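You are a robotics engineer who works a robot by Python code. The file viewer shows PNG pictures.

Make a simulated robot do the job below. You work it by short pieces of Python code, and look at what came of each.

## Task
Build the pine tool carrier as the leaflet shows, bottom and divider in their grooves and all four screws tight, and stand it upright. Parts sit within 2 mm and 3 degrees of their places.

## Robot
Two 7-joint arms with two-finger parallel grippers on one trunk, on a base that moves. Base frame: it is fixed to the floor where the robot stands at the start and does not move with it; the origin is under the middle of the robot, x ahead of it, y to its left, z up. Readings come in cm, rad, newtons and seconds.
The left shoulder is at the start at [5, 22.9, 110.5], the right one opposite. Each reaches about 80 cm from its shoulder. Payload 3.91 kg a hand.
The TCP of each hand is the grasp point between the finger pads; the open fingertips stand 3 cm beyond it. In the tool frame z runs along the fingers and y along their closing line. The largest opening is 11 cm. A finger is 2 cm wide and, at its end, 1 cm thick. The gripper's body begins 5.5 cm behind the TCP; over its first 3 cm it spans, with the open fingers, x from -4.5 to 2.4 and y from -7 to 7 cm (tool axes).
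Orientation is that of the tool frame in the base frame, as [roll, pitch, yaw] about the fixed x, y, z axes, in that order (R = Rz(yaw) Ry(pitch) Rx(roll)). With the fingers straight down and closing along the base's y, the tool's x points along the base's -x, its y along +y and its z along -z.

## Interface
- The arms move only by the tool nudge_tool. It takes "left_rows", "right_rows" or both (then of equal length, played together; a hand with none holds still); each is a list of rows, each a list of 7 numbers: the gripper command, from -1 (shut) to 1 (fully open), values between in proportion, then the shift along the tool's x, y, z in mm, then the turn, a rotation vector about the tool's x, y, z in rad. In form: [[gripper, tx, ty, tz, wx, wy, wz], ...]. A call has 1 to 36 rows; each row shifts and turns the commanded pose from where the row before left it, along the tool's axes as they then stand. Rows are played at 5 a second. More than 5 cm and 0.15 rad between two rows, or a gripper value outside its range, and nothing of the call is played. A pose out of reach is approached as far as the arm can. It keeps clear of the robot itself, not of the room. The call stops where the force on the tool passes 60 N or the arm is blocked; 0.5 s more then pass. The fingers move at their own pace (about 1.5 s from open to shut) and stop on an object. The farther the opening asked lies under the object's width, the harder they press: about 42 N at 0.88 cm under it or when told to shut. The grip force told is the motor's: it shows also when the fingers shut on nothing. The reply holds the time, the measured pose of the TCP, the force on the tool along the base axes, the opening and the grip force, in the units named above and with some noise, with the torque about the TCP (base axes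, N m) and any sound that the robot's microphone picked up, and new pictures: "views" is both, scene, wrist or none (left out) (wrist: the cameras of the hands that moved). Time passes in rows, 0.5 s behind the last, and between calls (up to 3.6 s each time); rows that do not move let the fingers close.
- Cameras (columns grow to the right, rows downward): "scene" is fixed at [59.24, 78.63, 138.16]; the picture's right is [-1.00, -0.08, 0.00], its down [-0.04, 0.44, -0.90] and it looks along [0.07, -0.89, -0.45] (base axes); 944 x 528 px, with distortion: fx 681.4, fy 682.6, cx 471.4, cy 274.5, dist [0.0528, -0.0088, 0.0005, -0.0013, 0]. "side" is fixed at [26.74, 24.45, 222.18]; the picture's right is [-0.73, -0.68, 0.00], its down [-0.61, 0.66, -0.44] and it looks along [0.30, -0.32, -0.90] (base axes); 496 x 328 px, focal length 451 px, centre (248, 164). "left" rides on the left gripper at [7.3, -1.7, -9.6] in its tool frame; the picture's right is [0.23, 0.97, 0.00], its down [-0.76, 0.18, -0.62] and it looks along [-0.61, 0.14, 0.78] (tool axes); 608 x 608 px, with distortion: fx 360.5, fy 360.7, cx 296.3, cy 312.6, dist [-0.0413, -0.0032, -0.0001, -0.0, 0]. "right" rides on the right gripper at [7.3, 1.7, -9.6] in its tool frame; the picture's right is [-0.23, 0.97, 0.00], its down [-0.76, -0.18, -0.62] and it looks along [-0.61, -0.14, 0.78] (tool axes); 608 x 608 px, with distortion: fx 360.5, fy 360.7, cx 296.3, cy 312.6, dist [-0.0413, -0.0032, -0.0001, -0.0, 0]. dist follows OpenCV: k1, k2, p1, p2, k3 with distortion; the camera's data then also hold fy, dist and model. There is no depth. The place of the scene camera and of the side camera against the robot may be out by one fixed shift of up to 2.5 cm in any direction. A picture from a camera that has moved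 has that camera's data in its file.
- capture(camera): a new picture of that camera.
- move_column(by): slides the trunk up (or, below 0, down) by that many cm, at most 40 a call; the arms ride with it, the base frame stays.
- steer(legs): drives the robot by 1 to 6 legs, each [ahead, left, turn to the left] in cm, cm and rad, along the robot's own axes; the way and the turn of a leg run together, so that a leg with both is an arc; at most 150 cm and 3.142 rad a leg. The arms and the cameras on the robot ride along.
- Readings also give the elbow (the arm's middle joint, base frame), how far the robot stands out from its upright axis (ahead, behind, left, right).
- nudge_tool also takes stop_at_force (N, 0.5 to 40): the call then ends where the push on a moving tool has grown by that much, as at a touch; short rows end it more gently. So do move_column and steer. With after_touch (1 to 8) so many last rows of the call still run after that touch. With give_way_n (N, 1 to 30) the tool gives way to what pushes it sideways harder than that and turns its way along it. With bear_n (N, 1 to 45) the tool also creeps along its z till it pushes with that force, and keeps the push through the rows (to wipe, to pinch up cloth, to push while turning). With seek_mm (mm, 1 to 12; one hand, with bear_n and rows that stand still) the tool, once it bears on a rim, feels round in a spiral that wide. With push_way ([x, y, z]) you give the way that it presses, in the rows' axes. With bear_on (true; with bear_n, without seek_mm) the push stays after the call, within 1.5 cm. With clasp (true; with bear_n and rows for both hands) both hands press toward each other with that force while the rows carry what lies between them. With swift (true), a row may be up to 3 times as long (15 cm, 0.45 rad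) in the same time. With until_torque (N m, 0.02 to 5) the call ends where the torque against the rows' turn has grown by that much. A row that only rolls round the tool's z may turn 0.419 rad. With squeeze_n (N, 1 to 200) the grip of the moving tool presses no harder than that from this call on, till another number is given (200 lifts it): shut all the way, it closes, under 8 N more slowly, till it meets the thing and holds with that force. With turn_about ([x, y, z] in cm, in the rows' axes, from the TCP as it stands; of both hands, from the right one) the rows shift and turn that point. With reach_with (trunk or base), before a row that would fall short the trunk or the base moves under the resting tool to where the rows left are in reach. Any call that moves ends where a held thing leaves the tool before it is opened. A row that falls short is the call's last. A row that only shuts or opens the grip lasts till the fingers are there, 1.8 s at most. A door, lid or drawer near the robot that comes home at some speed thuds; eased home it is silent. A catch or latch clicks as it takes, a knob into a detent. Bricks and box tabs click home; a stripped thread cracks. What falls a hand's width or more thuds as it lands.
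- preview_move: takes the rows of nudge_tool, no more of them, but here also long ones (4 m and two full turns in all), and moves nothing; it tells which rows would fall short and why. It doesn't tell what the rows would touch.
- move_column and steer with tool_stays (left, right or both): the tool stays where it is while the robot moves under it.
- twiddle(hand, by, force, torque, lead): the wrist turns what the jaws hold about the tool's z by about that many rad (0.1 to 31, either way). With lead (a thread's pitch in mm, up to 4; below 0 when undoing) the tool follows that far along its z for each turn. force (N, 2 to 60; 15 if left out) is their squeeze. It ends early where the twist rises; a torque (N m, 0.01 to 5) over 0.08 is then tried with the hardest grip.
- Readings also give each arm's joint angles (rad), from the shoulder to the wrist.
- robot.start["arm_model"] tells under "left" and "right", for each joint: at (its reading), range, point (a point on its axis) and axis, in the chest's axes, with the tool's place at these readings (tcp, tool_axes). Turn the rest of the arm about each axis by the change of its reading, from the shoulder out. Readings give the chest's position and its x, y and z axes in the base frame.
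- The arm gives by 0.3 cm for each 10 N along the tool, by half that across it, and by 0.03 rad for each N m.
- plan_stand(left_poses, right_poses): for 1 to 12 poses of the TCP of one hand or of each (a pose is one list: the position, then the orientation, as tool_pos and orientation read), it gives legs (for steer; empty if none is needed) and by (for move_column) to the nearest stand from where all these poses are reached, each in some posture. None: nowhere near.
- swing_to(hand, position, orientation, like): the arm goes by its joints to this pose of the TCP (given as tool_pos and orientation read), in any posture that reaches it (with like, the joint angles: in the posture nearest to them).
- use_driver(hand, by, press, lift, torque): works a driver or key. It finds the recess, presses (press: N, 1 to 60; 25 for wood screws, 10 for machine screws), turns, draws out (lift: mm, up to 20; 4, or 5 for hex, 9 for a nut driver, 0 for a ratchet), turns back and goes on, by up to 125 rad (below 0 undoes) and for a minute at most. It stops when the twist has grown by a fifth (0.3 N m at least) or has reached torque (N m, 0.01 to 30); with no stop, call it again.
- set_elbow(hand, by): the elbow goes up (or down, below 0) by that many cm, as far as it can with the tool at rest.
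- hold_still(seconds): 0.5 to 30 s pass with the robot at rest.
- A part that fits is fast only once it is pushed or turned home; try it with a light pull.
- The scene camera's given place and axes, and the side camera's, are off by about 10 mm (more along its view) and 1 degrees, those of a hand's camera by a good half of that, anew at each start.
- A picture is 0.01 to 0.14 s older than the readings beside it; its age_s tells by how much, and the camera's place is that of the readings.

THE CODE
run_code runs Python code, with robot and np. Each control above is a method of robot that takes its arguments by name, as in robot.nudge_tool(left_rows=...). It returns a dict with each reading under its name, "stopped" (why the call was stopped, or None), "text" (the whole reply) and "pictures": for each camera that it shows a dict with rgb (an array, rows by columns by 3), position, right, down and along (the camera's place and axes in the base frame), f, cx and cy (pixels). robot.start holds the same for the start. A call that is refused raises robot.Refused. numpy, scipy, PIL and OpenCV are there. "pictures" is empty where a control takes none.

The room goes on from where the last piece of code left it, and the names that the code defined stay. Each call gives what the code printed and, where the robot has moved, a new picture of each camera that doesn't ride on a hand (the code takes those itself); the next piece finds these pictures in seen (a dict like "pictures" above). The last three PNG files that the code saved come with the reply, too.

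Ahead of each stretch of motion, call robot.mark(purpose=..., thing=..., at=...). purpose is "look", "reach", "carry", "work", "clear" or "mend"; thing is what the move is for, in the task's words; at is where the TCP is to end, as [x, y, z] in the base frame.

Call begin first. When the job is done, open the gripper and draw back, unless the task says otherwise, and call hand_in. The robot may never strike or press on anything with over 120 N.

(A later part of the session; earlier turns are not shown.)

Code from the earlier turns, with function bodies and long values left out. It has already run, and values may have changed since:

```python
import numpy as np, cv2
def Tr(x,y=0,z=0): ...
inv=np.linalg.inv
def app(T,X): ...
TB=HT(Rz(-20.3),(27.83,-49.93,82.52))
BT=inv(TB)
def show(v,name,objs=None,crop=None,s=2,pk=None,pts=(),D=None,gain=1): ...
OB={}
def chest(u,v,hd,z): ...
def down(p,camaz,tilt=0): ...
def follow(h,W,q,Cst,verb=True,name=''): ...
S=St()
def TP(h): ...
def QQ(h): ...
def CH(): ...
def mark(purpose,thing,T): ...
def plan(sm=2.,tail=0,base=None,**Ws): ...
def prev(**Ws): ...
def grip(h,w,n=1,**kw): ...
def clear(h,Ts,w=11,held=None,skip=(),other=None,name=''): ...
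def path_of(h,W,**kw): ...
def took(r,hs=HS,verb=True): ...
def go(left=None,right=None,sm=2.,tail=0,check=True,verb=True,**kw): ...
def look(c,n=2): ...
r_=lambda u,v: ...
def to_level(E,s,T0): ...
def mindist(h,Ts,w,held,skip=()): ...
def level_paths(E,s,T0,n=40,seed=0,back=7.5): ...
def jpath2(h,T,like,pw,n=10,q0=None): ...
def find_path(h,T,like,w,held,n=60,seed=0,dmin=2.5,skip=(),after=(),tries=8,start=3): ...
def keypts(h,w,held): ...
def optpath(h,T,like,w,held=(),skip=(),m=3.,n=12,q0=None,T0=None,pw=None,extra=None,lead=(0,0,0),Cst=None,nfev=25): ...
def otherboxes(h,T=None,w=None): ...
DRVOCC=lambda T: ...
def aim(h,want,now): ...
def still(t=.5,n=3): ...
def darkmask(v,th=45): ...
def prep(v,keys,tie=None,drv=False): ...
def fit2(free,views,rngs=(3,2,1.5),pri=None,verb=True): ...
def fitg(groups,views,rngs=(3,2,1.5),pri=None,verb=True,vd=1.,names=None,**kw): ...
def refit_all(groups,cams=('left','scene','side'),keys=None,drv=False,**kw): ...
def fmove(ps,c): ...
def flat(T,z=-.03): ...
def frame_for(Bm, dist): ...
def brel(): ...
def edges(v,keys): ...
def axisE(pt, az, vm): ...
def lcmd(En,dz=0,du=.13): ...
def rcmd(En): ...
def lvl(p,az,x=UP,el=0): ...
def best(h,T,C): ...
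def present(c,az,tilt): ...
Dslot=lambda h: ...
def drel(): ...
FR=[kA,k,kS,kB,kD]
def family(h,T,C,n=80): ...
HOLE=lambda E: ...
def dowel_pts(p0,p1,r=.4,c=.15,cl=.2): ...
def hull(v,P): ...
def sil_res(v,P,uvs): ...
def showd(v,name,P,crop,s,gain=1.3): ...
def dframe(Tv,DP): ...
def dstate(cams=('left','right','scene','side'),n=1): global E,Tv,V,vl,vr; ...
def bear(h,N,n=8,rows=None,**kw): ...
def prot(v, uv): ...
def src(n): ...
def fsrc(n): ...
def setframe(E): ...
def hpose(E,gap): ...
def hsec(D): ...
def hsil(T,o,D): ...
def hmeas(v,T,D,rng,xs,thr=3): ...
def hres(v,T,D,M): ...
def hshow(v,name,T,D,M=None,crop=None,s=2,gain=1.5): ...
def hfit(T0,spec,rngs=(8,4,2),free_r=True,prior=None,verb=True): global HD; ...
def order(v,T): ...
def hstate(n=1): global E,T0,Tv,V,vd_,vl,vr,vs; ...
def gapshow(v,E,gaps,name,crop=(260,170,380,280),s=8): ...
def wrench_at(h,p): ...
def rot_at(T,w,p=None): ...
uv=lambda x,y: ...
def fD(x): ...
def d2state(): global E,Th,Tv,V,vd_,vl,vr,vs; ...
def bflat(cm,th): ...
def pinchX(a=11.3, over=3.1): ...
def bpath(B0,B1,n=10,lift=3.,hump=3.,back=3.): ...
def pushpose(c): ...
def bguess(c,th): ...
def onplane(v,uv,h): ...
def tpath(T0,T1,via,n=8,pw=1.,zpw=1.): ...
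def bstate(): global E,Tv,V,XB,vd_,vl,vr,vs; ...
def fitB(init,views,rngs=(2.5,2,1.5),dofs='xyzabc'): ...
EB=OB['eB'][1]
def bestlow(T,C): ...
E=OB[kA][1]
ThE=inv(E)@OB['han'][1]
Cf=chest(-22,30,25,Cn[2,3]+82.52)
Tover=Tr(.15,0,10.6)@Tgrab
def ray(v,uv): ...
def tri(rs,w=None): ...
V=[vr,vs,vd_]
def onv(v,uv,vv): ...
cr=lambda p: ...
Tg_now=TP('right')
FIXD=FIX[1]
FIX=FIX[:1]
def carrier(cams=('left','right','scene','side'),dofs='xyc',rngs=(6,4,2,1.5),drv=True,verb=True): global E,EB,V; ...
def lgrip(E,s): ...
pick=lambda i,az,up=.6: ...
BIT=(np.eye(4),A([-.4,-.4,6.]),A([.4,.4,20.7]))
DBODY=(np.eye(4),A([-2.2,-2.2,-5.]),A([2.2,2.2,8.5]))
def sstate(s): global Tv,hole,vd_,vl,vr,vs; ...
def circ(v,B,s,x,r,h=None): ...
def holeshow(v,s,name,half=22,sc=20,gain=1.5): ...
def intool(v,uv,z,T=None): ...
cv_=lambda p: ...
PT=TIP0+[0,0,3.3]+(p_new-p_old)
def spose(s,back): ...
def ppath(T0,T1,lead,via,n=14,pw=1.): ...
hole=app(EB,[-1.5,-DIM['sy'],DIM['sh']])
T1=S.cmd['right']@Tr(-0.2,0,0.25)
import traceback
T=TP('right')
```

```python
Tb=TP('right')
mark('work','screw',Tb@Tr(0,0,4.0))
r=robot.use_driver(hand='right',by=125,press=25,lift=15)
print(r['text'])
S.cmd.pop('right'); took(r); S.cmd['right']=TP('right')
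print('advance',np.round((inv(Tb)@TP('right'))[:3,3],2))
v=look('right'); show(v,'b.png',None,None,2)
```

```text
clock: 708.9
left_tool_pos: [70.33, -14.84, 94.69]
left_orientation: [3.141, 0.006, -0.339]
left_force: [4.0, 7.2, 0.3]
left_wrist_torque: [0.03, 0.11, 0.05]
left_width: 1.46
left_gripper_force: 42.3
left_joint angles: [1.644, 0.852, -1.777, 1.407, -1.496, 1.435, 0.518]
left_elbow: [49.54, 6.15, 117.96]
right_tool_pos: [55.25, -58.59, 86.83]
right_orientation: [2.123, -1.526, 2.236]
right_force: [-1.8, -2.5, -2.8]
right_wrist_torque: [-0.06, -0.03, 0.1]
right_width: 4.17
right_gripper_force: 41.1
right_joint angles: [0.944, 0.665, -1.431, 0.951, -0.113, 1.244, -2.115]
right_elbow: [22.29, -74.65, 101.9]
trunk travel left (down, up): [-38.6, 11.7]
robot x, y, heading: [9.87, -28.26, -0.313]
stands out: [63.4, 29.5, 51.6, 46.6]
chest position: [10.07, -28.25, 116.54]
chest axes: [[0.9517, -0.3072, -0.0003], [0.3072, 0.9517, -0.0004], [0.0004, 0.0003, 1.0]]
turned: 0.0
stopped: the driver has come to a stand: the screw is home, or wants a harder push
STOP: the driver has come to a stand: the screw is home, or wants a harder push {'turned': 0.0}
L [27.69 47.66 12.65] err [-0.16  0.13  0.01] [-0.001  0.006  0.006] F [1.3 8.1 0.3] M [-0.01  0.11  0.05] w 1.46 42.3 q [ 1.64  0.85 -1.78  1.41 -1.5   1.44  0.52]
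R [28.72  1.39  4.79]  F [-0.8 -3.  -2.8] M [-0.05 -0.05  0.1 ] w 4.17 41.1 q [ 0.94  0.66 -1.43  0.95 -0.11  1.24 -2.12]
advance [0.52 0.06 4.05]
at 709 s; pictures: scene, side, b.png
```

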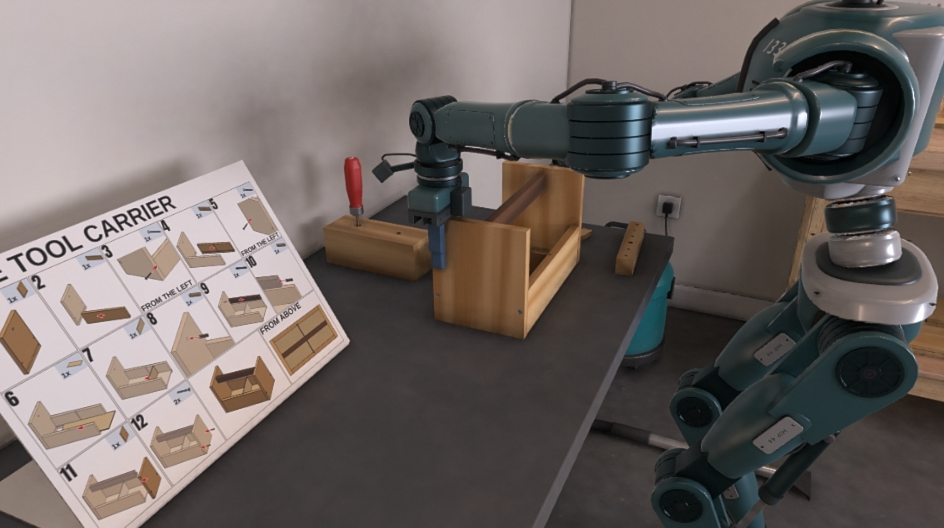

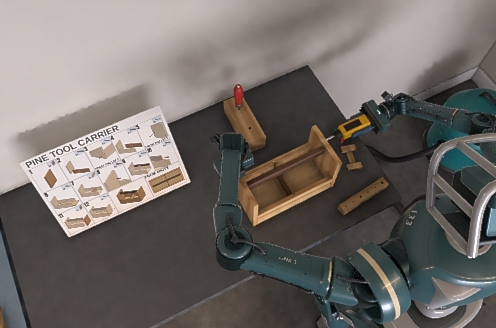

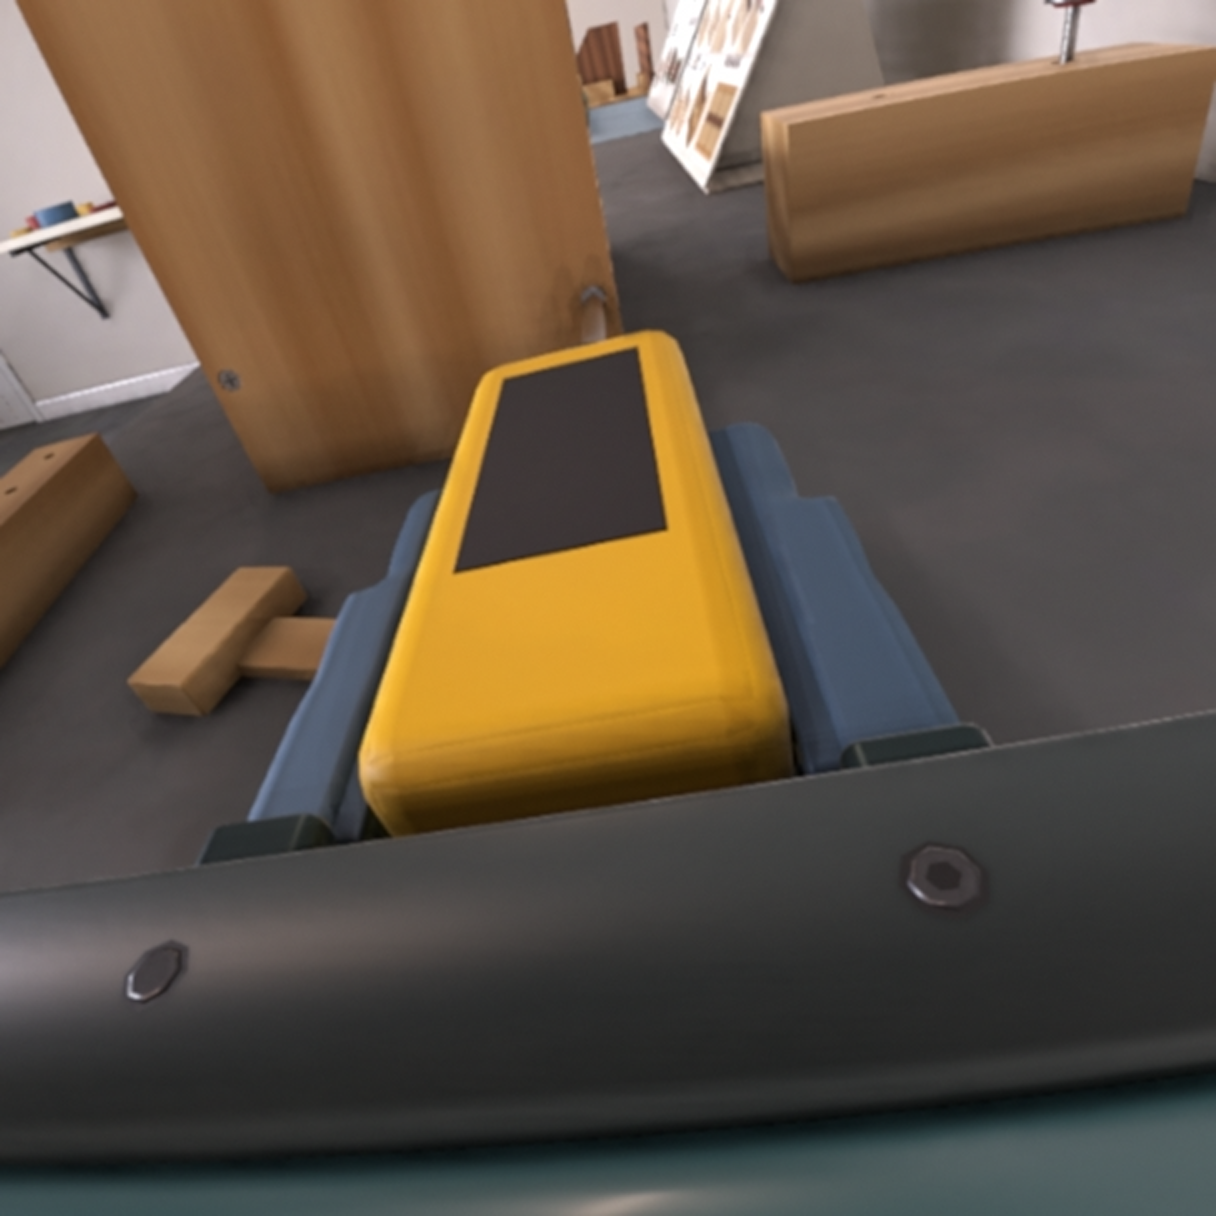

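```python
T1=S.cmd['right']@Tr(0,0,-3.5)
mark('clear','driver',T1)
r=go(right=[(T1,6)],tail=1)
still(); carrier()
holeshow(V[1],-1,'a.png'); holeshow(V[1],+1,'c.png')
show(V[1],'b.png',None,None,2)
print(np.round(inv(E)@EB,3))
```

```text
preview 3 rows: every row is in reach
R [28.65 -2.21  4.8 ] err [-0.08 -0.1  -0.07] [0.002 0.004 0.001] F [ 1.  -0.4 -4. ] M [-0.04 -0.03  0.01] w 4.17 42.0 q [ 0.94  0.7  -1.42  0.9  -0.12  1.33 -2.12]
{'left': array([0.5, 2.6, 0.6]), 'right': array([-0.1, -0.1, -3.1])}
fit [('left', 426, 0.2), ('right', 124, 0.18), ('scene', 164, 0.16), ('side', 118, 0.2)]
eA10 [21.523 46.653 -0.03 ] -89.22 up [0. 0. 1.]
   sd xyc [0.016 0.024 0.001]
[[-1.     0.003  0.001 27.038]
 [-0.003 -1.    -0.    -0.079]
 [ 0.001 -0.     1.    -0.01 ]
 [ 0.     0.     0.     1.   ]]
at 712 s; pictures: scene, side, a.png, c.png, b.png
```

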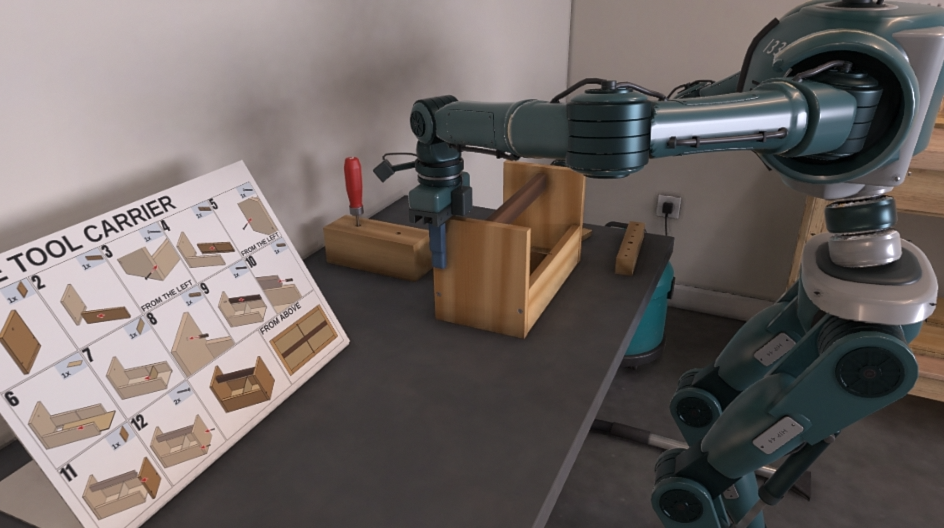

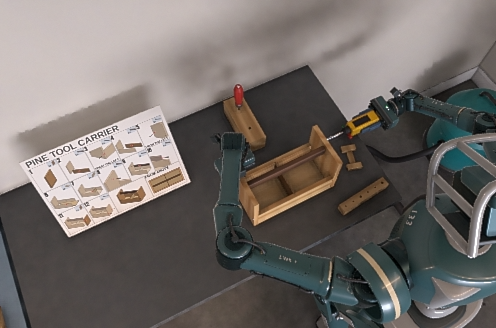

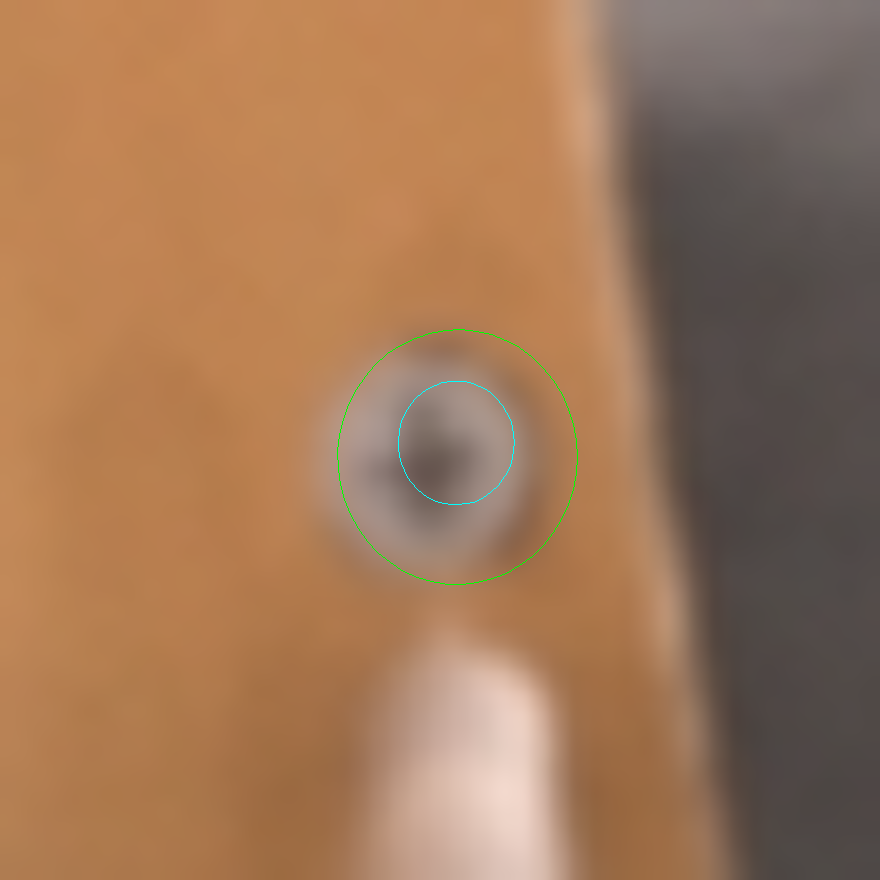

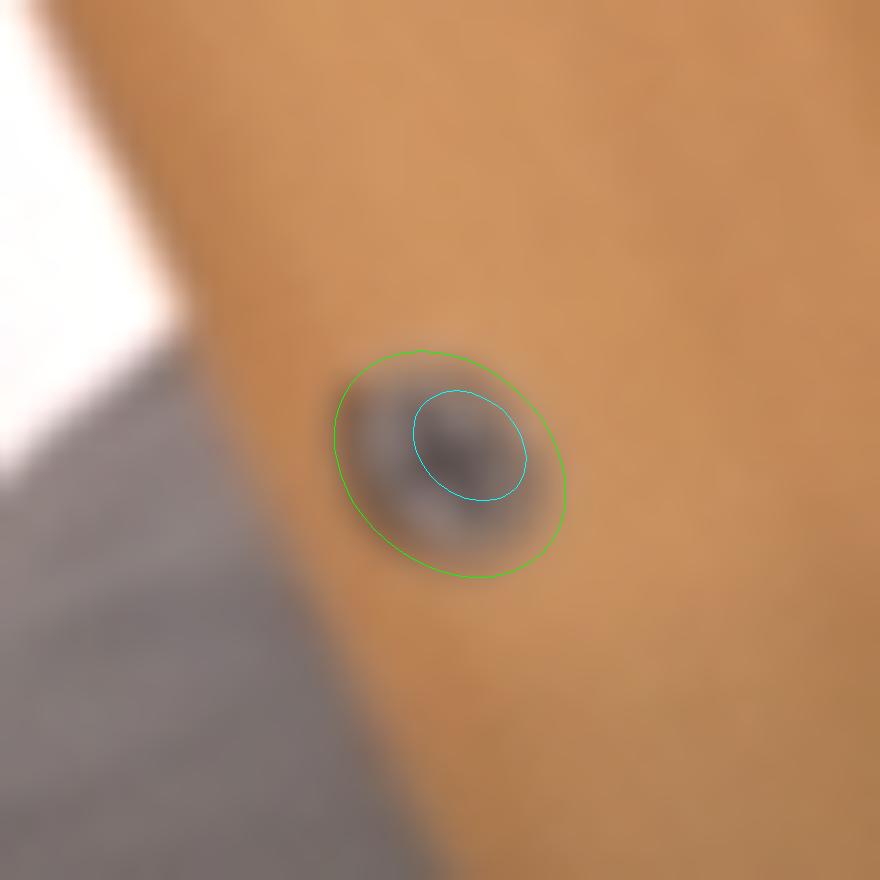

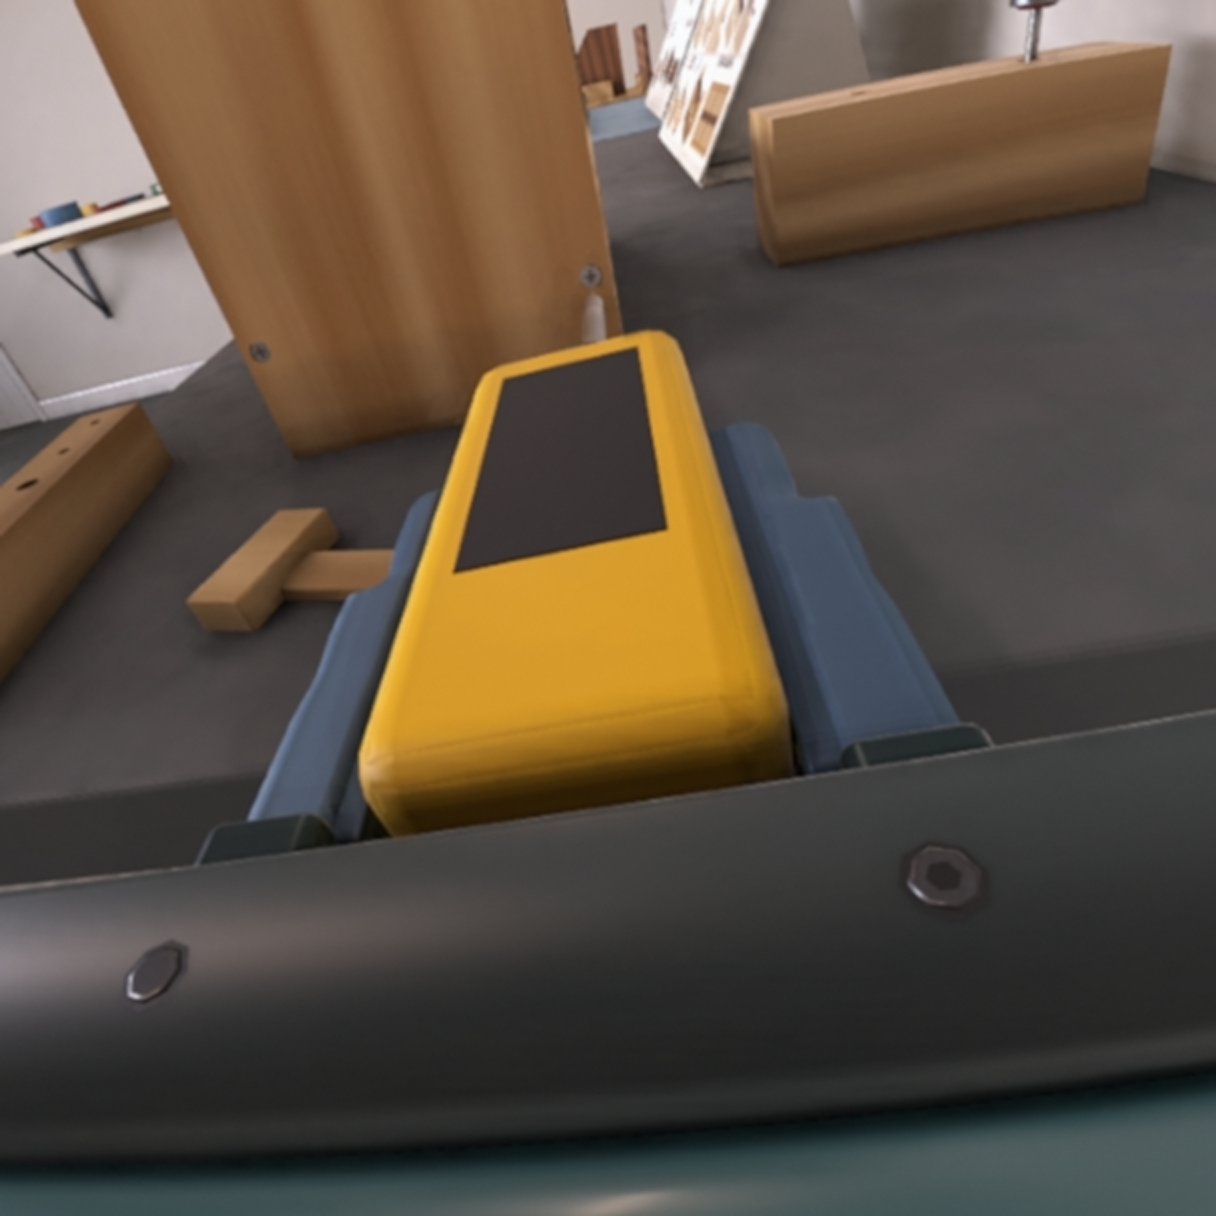

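```python
print('CH',np.round(CH(),2) if callable(CH) else CH)
print('ThE',np.round(ThE,3))
print('Tg_now',np.round(Tg_now,3)); print('Tover',np.round(Tover,3)); print('Cf',np.round(Cf,3))
print('BIT',BIT,'\nDBODY',DBODY)
print('FIX',len(FIX)); 
for f in FIX: print(f[0] if isinstance(f[0],str) else '', [np.round(x,1).tolist() if not isinstance(x,str) else x for x in f][1:] )
print(FIXD)
print(type(OB), list(OB.keys()), FR)
print(type(OB['han']), OB['han'])
print(len(S.log), type(S.log[-1]))
```

```text
CH [[  1.    -0.04   0.   -24.17]
 [  0.04   1.     0.    14.15]
 [ -0.    -0.     1.    34.5 ]
 [  0.     0.     0.     1.  ]]
ThE [[ 1.     0.003  0.004 13.47 ]
 [-0.003  1.    -0.    -0.028]
 [-0.004 -0.     1.    14.948]
 [ 0.     0.     0.     1.   ]]
Tg_now [[ 0.999 -0.051 -0.014 43.6  ]
 [-0.051 -0.999  0.009 34.67 ]
 [-0.014 -0.009 -1.    18.   ]
 [ 0.     0.     0.     1.   ]]
Tover [[ 0.999 -0.034 -0.001 43.425]
 [-0.034 -0.999 -0.004 34.87 ]
 [-0.001  0.004 -1.    28.445]
 [ 0.     0.     0.     1.   ]]
Cf [[  0.906  -0.423   0.    -22.   ]
 [  0.423   0.906   0.     30.   ]
 [  0.      0.      1.     35.18 ]
 [  0.      0.      0.      1.   ]]
BIT (array([[1., 0., 0., 0.],
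       [0., 1., 0., 0.],
       [0., 0., 1., 0.],
       [0., 0., 0., 1.]]), array([-0.4, -0.4,  6. ]), array([ 0.4,  0.4, 20.7])) 
DBODY (array([[1., 0., 0., 0.],
       [0., 1., 0., 0.],
       [0., 0., 1., 0.],
       [0., 0., 0., 1.]]), array([-2.2, -2.2, -5. ]), array([2.2, 2.2, 8.5]))
FIX 1
 [[37.7, 31.0, 0.0], [57.5, 38.7, 7.1]]
(array([[1., 0., 0., 0.],
       [0., 1., 0., 0.],
       [0., 0., 1., 0.],
       [0., 0., 0., 1.]]), array([40.7, 32.2,  7. ]), array([45.9, 37.3, 23.3]))
<class 'dict'> ['eA', 'eB', 'sA', 'sB', 'bot', 'div', 'han', 'eA1', 'eA2', 'eA3', 'eA4', 'sA1', 'sA2', 'sA3', 'sB1', 'sB2', 'sB3', 'sB4', 'sB5', 'eA5', 'sB6', 'eA6', 'sB7', 'eA7', 'eA8', 'sB8', 'sA4', 'sA5', 'sA6', 'eA9', 'sB9', 'eA10', 'sB10', 'sA7', 'bot1', 'div1', 'div2'] ['eA10', 'sB10', 'sA7', 'bot1', 'div2']
<class 'tuple'> ('handle', array([[ 0.011,  1.   ,  0.   , 21.678],
       [-1.   ,  0.011, -0.004, 33.184],
       [-0.004, -0.   ,  1.   , 14.918],
       [ 0.   ,  0.   ,  0.   ,  1.   ]]))
389 <class 'str'>
at 712 s; pictures: none, as the robot has not moved
```

```python
import re
ch=[]
for t in S.log:
    m=re.search(r'chest position: \[([^\]]*)\]',t); m2=re.search(r'heading: \[([^\]]*)\]',t)
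    if m and m2:
        p=np.array([float(x) for x in m.group(1).split(',')]); hd=float(m2.group(1).split(',')[2])
        q=app(TB,p) if np.linalg.norm(app(TB,np.array([10.07,-28.25,116.54]))[:2]-[-24,14])<3 else app(BT,p)
        e=(round(q[0]),round(q[1]),round(np.degrees(hd)+20.3))
        if not ch or max(abs(a-b) for a,b in zip(e,ch[-1]))>2: ch.append(e)
print(ch)
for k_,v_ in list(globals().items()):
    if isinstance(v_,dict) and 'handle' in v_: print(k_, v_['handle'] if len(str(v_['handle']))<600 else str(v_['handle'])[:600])
print(np.round(QQ('left'),2),np.round(QQ('right'),2))
print(np.round(TP('left'),3))
print([ (np.round(j['range'],2).tolist()) for j in robot.start['arm_model']['left']['joints']] if 'joints' in robot.start['arm_model']['left'] else robot.start['arm_model']['left'].keys())
```

```text
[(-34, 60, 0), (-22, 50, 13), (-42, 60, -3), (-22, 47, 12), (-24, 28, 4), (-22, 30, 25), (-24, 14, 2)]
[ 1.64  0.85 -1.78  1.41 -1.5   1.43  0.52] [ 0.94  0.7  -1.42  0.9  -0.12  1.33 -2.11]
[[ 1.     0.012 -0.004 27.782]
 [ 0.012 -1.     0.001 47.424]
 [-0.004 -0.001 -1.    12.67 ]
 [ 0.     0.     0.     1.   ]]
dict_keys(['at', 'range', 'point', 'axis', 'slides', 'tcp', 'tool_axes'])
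at 712 s; pictures: none, as the robot has not moved
```

```python
print(np.round(robot.start['arm_model']['left']['range'],2).tolist())
print(np.round(robot.start['arm_model']['right']['range'],2).tolist())
Cn=CH()
zb=S.r['chest position'][2] if 'chest position' in S.r else None
print(zb, np.round(chest(-22,30,25,116.54),2))
Hm=E@ThE
for st in [(-22,30,25),(-22,36,18),(-22,38,15),(-21,40,10),(-22,40,15),(-22,42,12)]:
    C=chest(*st,116.54)
    o=best('right',Tover,C); o2=best('right',Tg_now,C)
    print(st,'\n  over',o,'\n  in',o2)
    print('  carrier rides to',np.round((C@inv(Cn)@Hm)[:3,3],1),' ride start',np.round((Cn@inv(C)@Tover)[:3,3],1))
```

```text
[[-1.15, 2.97], [-0.4, 2.57], [-2.57, 2.57], [0.03, 2.51], [-2.86, 2.86], [-2.01, 2.01], [-3.0, 3.0]]
[[-1.15, 2.97], [-0.4, 2.57], [-2.57, 2.57], [0.03, 2.51], [-2.86, 2.86], [-2.01, 2.01], [-3.0, 3.0]]
116.54 [[  0.91  -0.42   0.   -22.  ]
 [  0.42   0.91   0.    30.  ]
 [  0.     0.     1.    34.02]
 [  0.     0.     0.     1.  ]]
(-22, 30, 25) 
  over (np.float64(0.32614761768704775), array([ 1.94 ,  0.363, -1.941,  0.776, -1.168,  1.662,  0.837])) 
  in (np.float64(0.4496590360501584), array([ 1.781,  0.43 , -1.947,  0.9  , -1.225,  1.473,  0.902]))
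  carrier rides to [13.  65.2 14.5]  ride start [38.1 -6.5 28.9]
(-22, 36, 18) 
  over (np.float64(0.27115657729375015), array([ 1.908,  0.31 , -1.881,  0.721, -1.211,  1.685,  0.728])) 
  in (np.float64(0.39687536637106063), array([ 1.796,  0.361, -2.011,  0.847, -1.158,  1.455,  0.778]))
  carrier rides to [17.1 66.7 14.5]  ride start [38.5 -4.5 28.9]
(-22, 38, 15) 
  over (np.float64(0.20564956593150258), array([ 1.852,  0.268, -1.733,  0.656, -1.339,  1.735,  0.68 ])) 
  in (np.float64(0.3407222089676027), array([ 1.578,  0.344, -1.453,  0.791, -1.635,  1.665,  0.758]))
  carrier rides to [18.6 66.6 14.5]  ride start [39.  -3.2 28.9]
(-21, 40, 10) 
  over (np.float64(0.14471056710699232), array([ 1.848,  0.175, -1.737,  0.595, -1.324,  1.734,  0.625])) 
  in (np.float64(0.29023781242090246), array([ 1.58 ,  0.255, -1.453,  0.74 , -1.638,  1.663,  0.709]))
  carrier rides to [21.9 64.9 14.5]  ride start [39.   0.6 28.9]
(-22, 40, 15) 
  over (np.float64(0.2725625672619474), array([ 1.858,  0.333, -1.73 ,  0.723, -1.346,  1.735,  0.682])) 
  in (np.float64(0.39770895238952503), array([ 1.692,  0.402, -1.742,  0.848, -1.389,  1.557,  0.747]))
  carrier rides to [18.6 68.6 14.5]  ride start [38.6 -5.1 28.9]
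(-22, 42, 12) 
  over (np.float64(0.19459165661013117), array([ 1.852,  0.273, -1.739,  0.645, -1.338,  1.735,  0.611])) 
  in (np.float64(0.32779145580734753), array([ 1.591,  0.349, -1.487,  0.778, -1.607,  1.653,  0.689]))
  carrier rides to [20.  68.4 14.5]  ride start [39.2 -3.8 28.9]
at 712 s; pictures: none, as the robot has not moved
```

```python
Cn=CH(); Cf2=chest(-22,40,15,116.54); Cf2[2,3]=Cn[2,3]
Tov=down((43.4,34.8,28.0),-3)
Tr0=Cn@inv(Cf2)@Tov
print(np.round(Tr0,3))
T0=S.cmd['right']
for lead,via in [((0,0,17.2),(0,0,2)),((0,0,8),(0,0,2)),((0,0,0),(0,0,4))]:
    try:
        Pp=ppath(T0,Tr0,np.array(lead),np.array(via))
        Ts=[w[0] if isinstance(w,tuple) else w for w in Pp]
        print(lead,via,'tips',np.round([app(T,np.array([0,0,17.2])) for T in Ts[::2]],1).tolist())
        print('  tcp',np.round([T[:3,3] for T in Ts[::2]],1).tolist())
        W=[(T,12) for T in Ts]
        o=follow('right',W,QQ('right'),Cn)
        print(clear('right',Ts,4.2,held=DBODY))
    except Exception: traceback.print_exc()
Hm=E@ThE
for az in (90,-90):
    Tg=down(Hm[:3,3]+[0,0,-0.3],az+0.78)
    print(az,best('left',Tg,Cn))
```

```text
[[ 0.963 -0.269 -0.    38.523]
 [-0.269 -0.963 -0.    -5.179]
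 [-0.     0.    -1.    27.986]
 [ 0.     0.     0.     1.   ]]
(0, 0, 17.2) (0, 0, 2) tips [[29.4, 13.6, 5.5], [30.8, 10.7, 7.2], [32.2, 7.8, 8.6], [33.6, 5.0, 9.6], [35.0, 2.1, 10.4], [36.4, -0.8, 10.8], [37.8, -3.7, 10.9]]
  tcp [[27.8, -3.4, 7.2], [26.4, -5.2, 12.0], [26.0, -6.0, 16.7], [26.8, -6.1, 20.9], [28.8, -5.7, 24.4], [32.0, -5.3, 26.8], [36.2, -5.1, 27.9]]
Traceback (most recent call last):
  File "code248", line 13, in <module>
    o=follow('right',W,QQ('right'),Cn)
  File "<string>", line 46, in follow
  File "<string>", line 42, in dense
  File "<string>", line 38, in pdist
TypeError: tuple indices must be integers or slices, not tuple
(0, 0, 8) (0, 0, 2) tips [[30.3, 14.2, 5.4], [33.2, 12.0, 6.7], [35.5, 9.3, 7.6], [37.3, 6.3, 8.3], [38.3, 2.9, 8.9], [38.8, -0.4, 9.5], [38.7, -3.7, 10.3]]
  tcp [[28.6, -2.8, 7.1], [28.8, -3.9, 11.6], [29.3, -4.5, 15.8], [30.4, -4.8, 19.6], [32.1, -4.8, 22.9], [34.4, -4.9, 25.5], [37.0, -5.0, 27.4]]
Traceback (most recent call last):
  File "code248", line 13, in <module>
    o=follow('right',W,QQ('right'),Cn)
  File "<string>", line 46, in follow
  File "<string>", line 42, in dense
  File "<string>", line 38, in pdist
TypeError: tuple indices must be integers or slices, not tuple
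(0, 0, 0) (0, 0, 4) tips [[31.1, 14.7, 5.8], [35.2, 13.1, 7.7], [38.4, 10.6, 8.7], [40.4, 7.4, 9.1], [41.2, 3.7, 9.4], [40.8, -0.1, 9.7], [39.5, -3.6, 10.3]]
  tcp [[29.4, -2.3, 7.6], [30.8, -2.8, 12.5], [32.2, -3.2, 16.8], [33.6, -3.6, 20.4], [35.0, -4.1, 23.4], [36.4, -4.5, 25.7], [37.8, -5.0, 27.4]]
Traceback (most recent call last):
  File "code248", line 13, in <module>
    o=follow('right',W,QQ('right'),Cn)
  File "<string>", line 46, in follow
  File "<string>", line 42, in dense
  File "<string>", line 38, in pdist
TypeError: tuple indices must be integers or slices, not tuple
90 (np.float64(0.4283355951490462), array([ 1.715,  0.708, -1.787,  1.757, -1.485,  1.431,  2.574]))
-90 (np.float64(0.5669454117438861), array([ 1.704,  0.71 , -1.772,  1.757, -1.493,  1.44 , -0.567]))
at 712 s; pictures: none, as the robot has not moved
```

```python
Pp=ppath(T0,Tr0,np.array((0,0,4.)),np.array((0,0,3.)))
TsR=[w[0] if isinstance(w,tuple) else w for w in Pp]
print('tips',np.round([app(T,np.array([0,0,17.2])) for T in TsR[::2]],1).tolist())
o=follow('right',[T0]+TsR,QQ('right'),Cn)
print(clear('right',TsR,4.2,held=DBODY))
print(clear('right',TsR,4.2,held=(np.eye(4),np.array([-.4,-.4,6]),np.array([.4,.4,17.3]))))
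# left
L0=S.cmd['left']; print(np.round(L0,2))
azc=np.degrees(np.arctan2(E[1,0],E[0,0])); print(azc)
TgH=down(Hm[:3,3]+[0,0,-0.3],azc)
Lup=Tr(0,0,9.8)@L0
Lov=Tr(0,0,7.5)@TgH
mid=tpath(Lup,Lov,(0,0,1.0),n=6)
mid=[w[0] if isinstance(w,tuple) else w for w in mid]
TsL=[Lup]+mid+[TgH]
o=follow('left',[L0]+TsL,QQ('left'),Cn)
print(clear('left',[Lup]+mid,5.5))
print(clear('left',[Lov,TgH],5.5))
print(np.round([T[:3,3] for T in TsL],1))
```

```text
tips [[30.7, 14.5, 5.6], [34.2, 12.6, 7.2], [37.0, 10.0, 8.2], [38.9, 6.8, 8.7], [39.8, 3.3, 9.1], [39.8, -0.3, 9.6], [39.1, -3.6, 10.3]]
 right err 0.000 jump 0.20 marg [1.09 0.75 0.71 0.72 1.53 0.32 0.89] q [ 1.87  0.35 -1.8   0.75 -1.29  1.69  0.71] elbow [ 11. -16.  43.]
clear right  [('held', 'table', 4.2, 0), ('fing', 'table', 5.9, 0)]
None
clear right  [('held', 'eB', 3.7, 0), ('held', 'table', 5.2, 0), ('held', 'sB', 5.2, 0), ('fing', 'table', 5.9, 0)]
None
[[ 1.    0.01  0.   27.85]
 [ 0.01 -1.    0.   47.53]
 [ 0.    0.   -1.   12.64]
 [ 0.    0.    0.    1.  ]]
-89.22219303018312
 left err 0.000 jump 0.06 marg [1.07 1.1  0.74 0.76 1.36 0.38 2.41] q [ 1.74  0.7  -1.82  1.76 -1.47  1.41 -0.57] elbow [ 4. 57. 38.]
clear left  [('fing', 'eA', 2.4, 1), ('fing', 'han', 3.2, 6)]
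None
clear left  [('fing', 'han', 1.8, 1), ('body', 'han', 3.6, 1), ('fing', 'div', 4.1, 1), ('fing', 'sB', 4.7, 1), ('fing', 'sA', 4.7, 1)]
None
[[27.9 47.5 22.4]
 [26.8 45.1 22.9]
 [25.8 42.7 23.2]
 [24.8 40.4 23.3]
 [23.7 38.  23.1]
 [22.7 35.6 22.7]
 [21.7 33.2 22.1]
 [21.7 33.2 14.6]]
at 712 s; pictures: none, as the robot has not moved
```

```python
WL=[(Tr(0,0,0.4)@Lup,14,5.5)]+[(T,14) for T in mid]+[(TgH,9)]
WR=[(T,11) for T in TsR]
PL=path_of('left',WL); PR=path_of('right',WR)
print(len(PL),len(PR))
clear('left',PL,5.5); clear('right',PR,4.2,held=(np.eye(4),np.array([-.4,-.4,6]),np.array([.4,.4,17.3])))
print(prev(left=WL,right=WR))
```

```text
17 20
clear left  [('body', 'eA', 0.6, 0), ('fing', 'eA', 1.5, 2), ('body', 'han', 1.8, 0), ('fing', 'han', 1.8, 14), ('fing', 'sB', 2.1, 0)]
clear right  [('held', 'eB', 3.0, 0), ('fing', 'table', 3.7, 0), ('held', 'table', 4.1, 0), ('held', 'sB', 4.6, 0), ('held', 'bot', 4.7, 0)]
preview 19 rows: every row is in reach
True
at 712 s; pictures: scene, side
```

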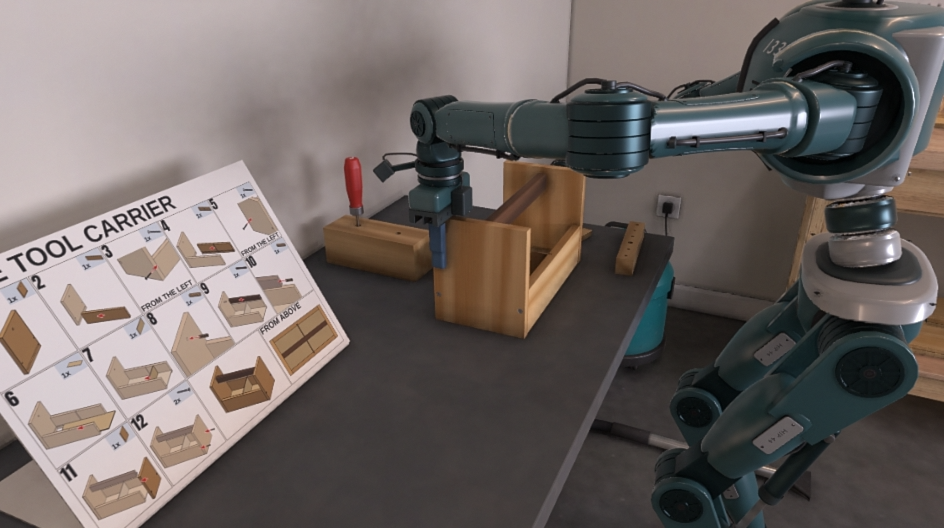

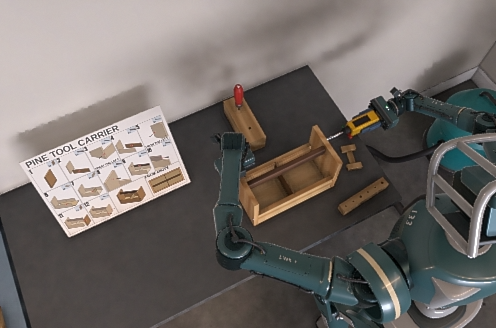

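```python
mark('clear','end board',Lup)
grip('left',5.5)
mark('reach','handle',TgH)
r=go(left=WL,right=WR,tail=1,stop_at_force=None) if False else go(left=WL,right=WR,tail=1)
still(); 
try: carrier(cams=('left','scene','side'),drv=False)
except Exception: traceback.print_exc()
vl=look('left'); show(vl,'a.png',None,None,2)
print('handle in tool',np.round(inv(TP('left'))@E@ThE,3))
```

```text
STOP: None {'left_mean force': [0.33, 0.3, 0.3], 'right_mean force': [0.14, -0.03, -3.41]}
L [27.74 47.47 12.6 ] err [-0.11 -0.05 -0.04] [0.001 0.004 0.003] F [-0.3  0.2  0.6] M [-0.01  0.01  0.05] w 5.52 0.0 q [ 1.64  0.85 -1.78  1.41 -1.5   1.43  0.52]
preview 19 rows: every row is in reach
L [21.67 32.77 14.56] err [-0.01 -0.41 -0.06] [ 0.002 -0.001  0.003] F [ 0.6  0.6 -0.6] M [ 0.03 -0.02  0.  ] w 5.52 0.0 q [ 1.65  0.7  -1.7   1.76 -1.53  1.48 -0.55]
R [38.57 -5.36 27.83] err [ 0.04 -0.18 -0.16] [0.006 0.001 0.003] F [ 0.1 -0.6 -2.5] M [ 0.01  0.   -0.01] w 4.17 41.6 q [ 2.    0.3  -2.18  0.76 -0.95  1.57  0.64]
{'left': array([ 0.1,  0.1, -0. ]), 'right': array([ 0.1,  0.2, -3.4])}
fit [('left', 342, 0.12), ('scene', 165, 0.21), ('side', 98, 0.18)]
eA10 [21.516 46.687 -0.03 ] -89.24 up [0. 0. 1.]
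   sd xyc [0.017 0.028 0.001]
handle in tool [[ 1.     0.006  0.002 -0.454]
 [ 0.006 -1.    -0.001 -0.02 ]
 [ 0.002  0.001 -1.    -0.34 ]
 [ 0.     0.     0.     1.   ]]
at 719 s; pictures: scene, side, a.png
```

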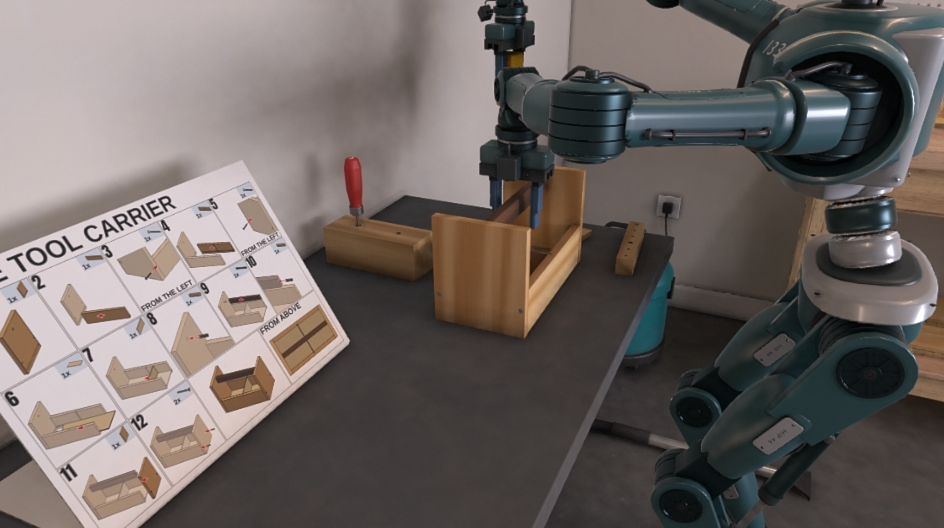

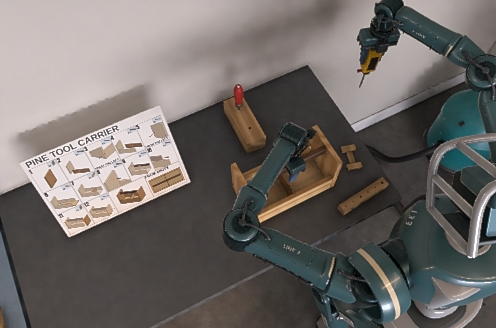

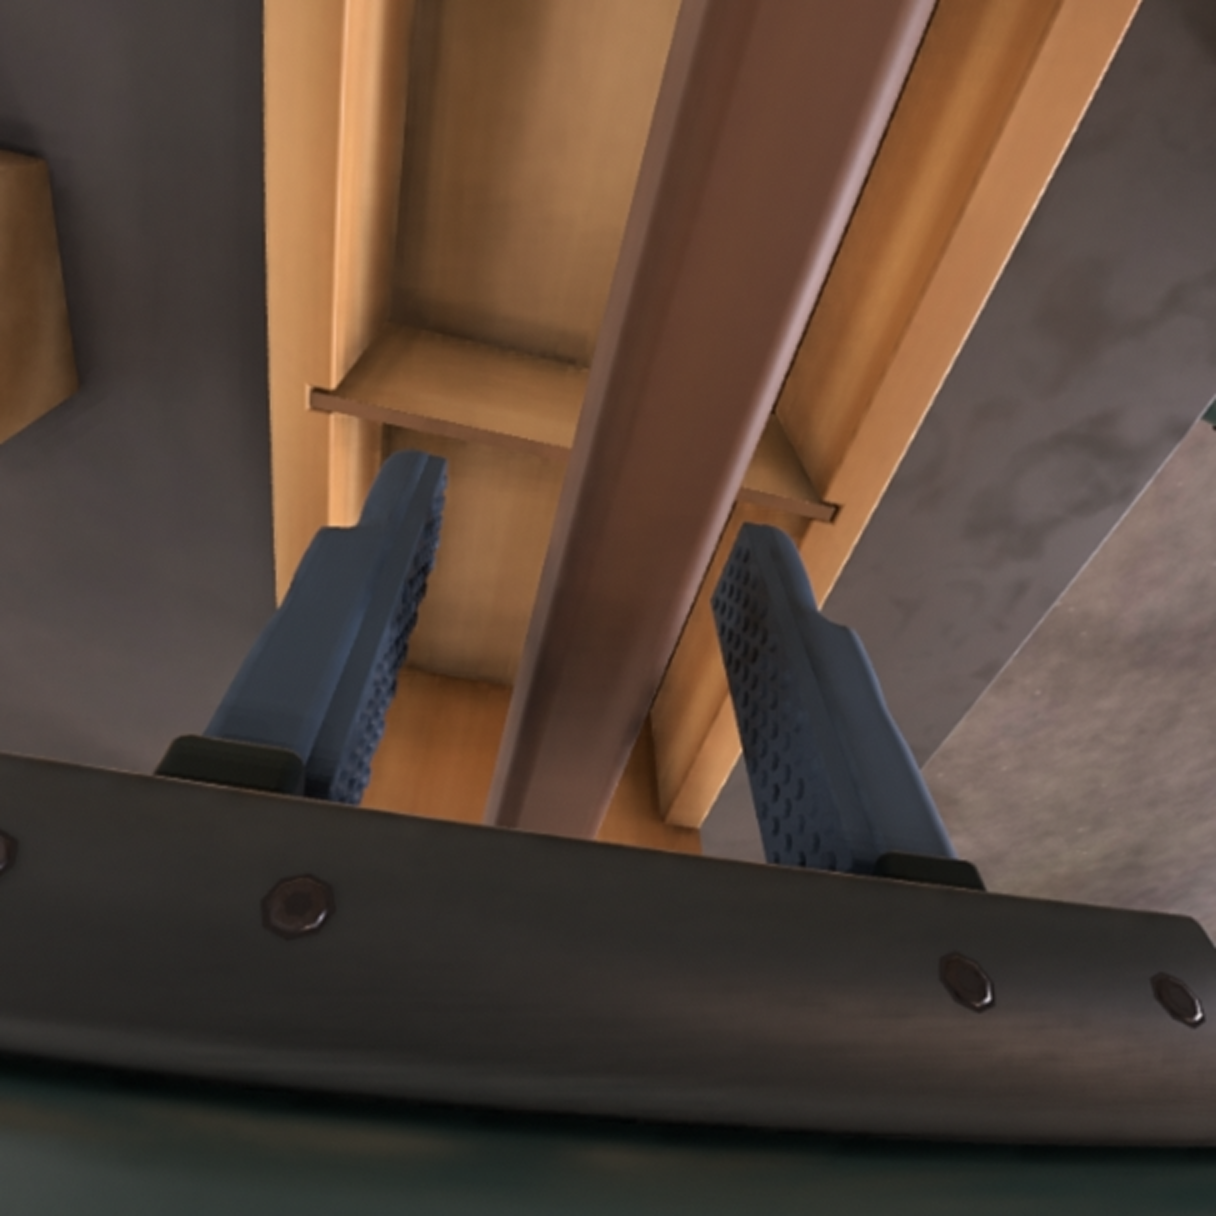

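```python
grip('left',0,squeeze_n=200)
Tgr=TP('left'); HinT=inv(Tgr)@E
Tl=Tr(0,0,5.0)@S.cmd['left']
mark('carry','tool carrier',Tl)
r=go(left=[(Tr(0,0,1.0)@S.cmd['left'],3),(Tl,6)],tail=2)
vl=look('left'); show(vl,'a.png',None,None,2)
vs=look('scene'); show(vs,'b.png',None,(380,120,680,360),4)
```

```text
STOP: None {'left_mean force': [-0.62, 0.3, 0.1], 'right_mean force': [0.01, 0.15, -3.4]}
L [21.66 32.75 14.56] err [-0.02 -0.43 -0.06] [0.004 0.003 0.001] F [-1.7  1.2  1.1] M [-0.04  0.04  0.04] w 1.76 42.1 q [ 1.65  0.7  -1.7   1.76 -1.53  1.49 -0.55]
preview 3 rows: every row is in reach
STOP: None {'left_mean force': [0.08, 0.0, -9.08], 'right_mean force': [-0.05, 0.19, -2.96]}
L [21.57 33.16 19.51] err [-0.1  -0.02 -0.11] [0.002 0.003 0.003] F [ 0.3  1.1 -9.5] M [-0.02 -0.02  0.01] w 1.76 42.4 q [ 1.73  0.72 -1.64  1.75 -1.45  1.58 -0.56]
at 721 s; pictures: scene, side, a.png, b.png
```

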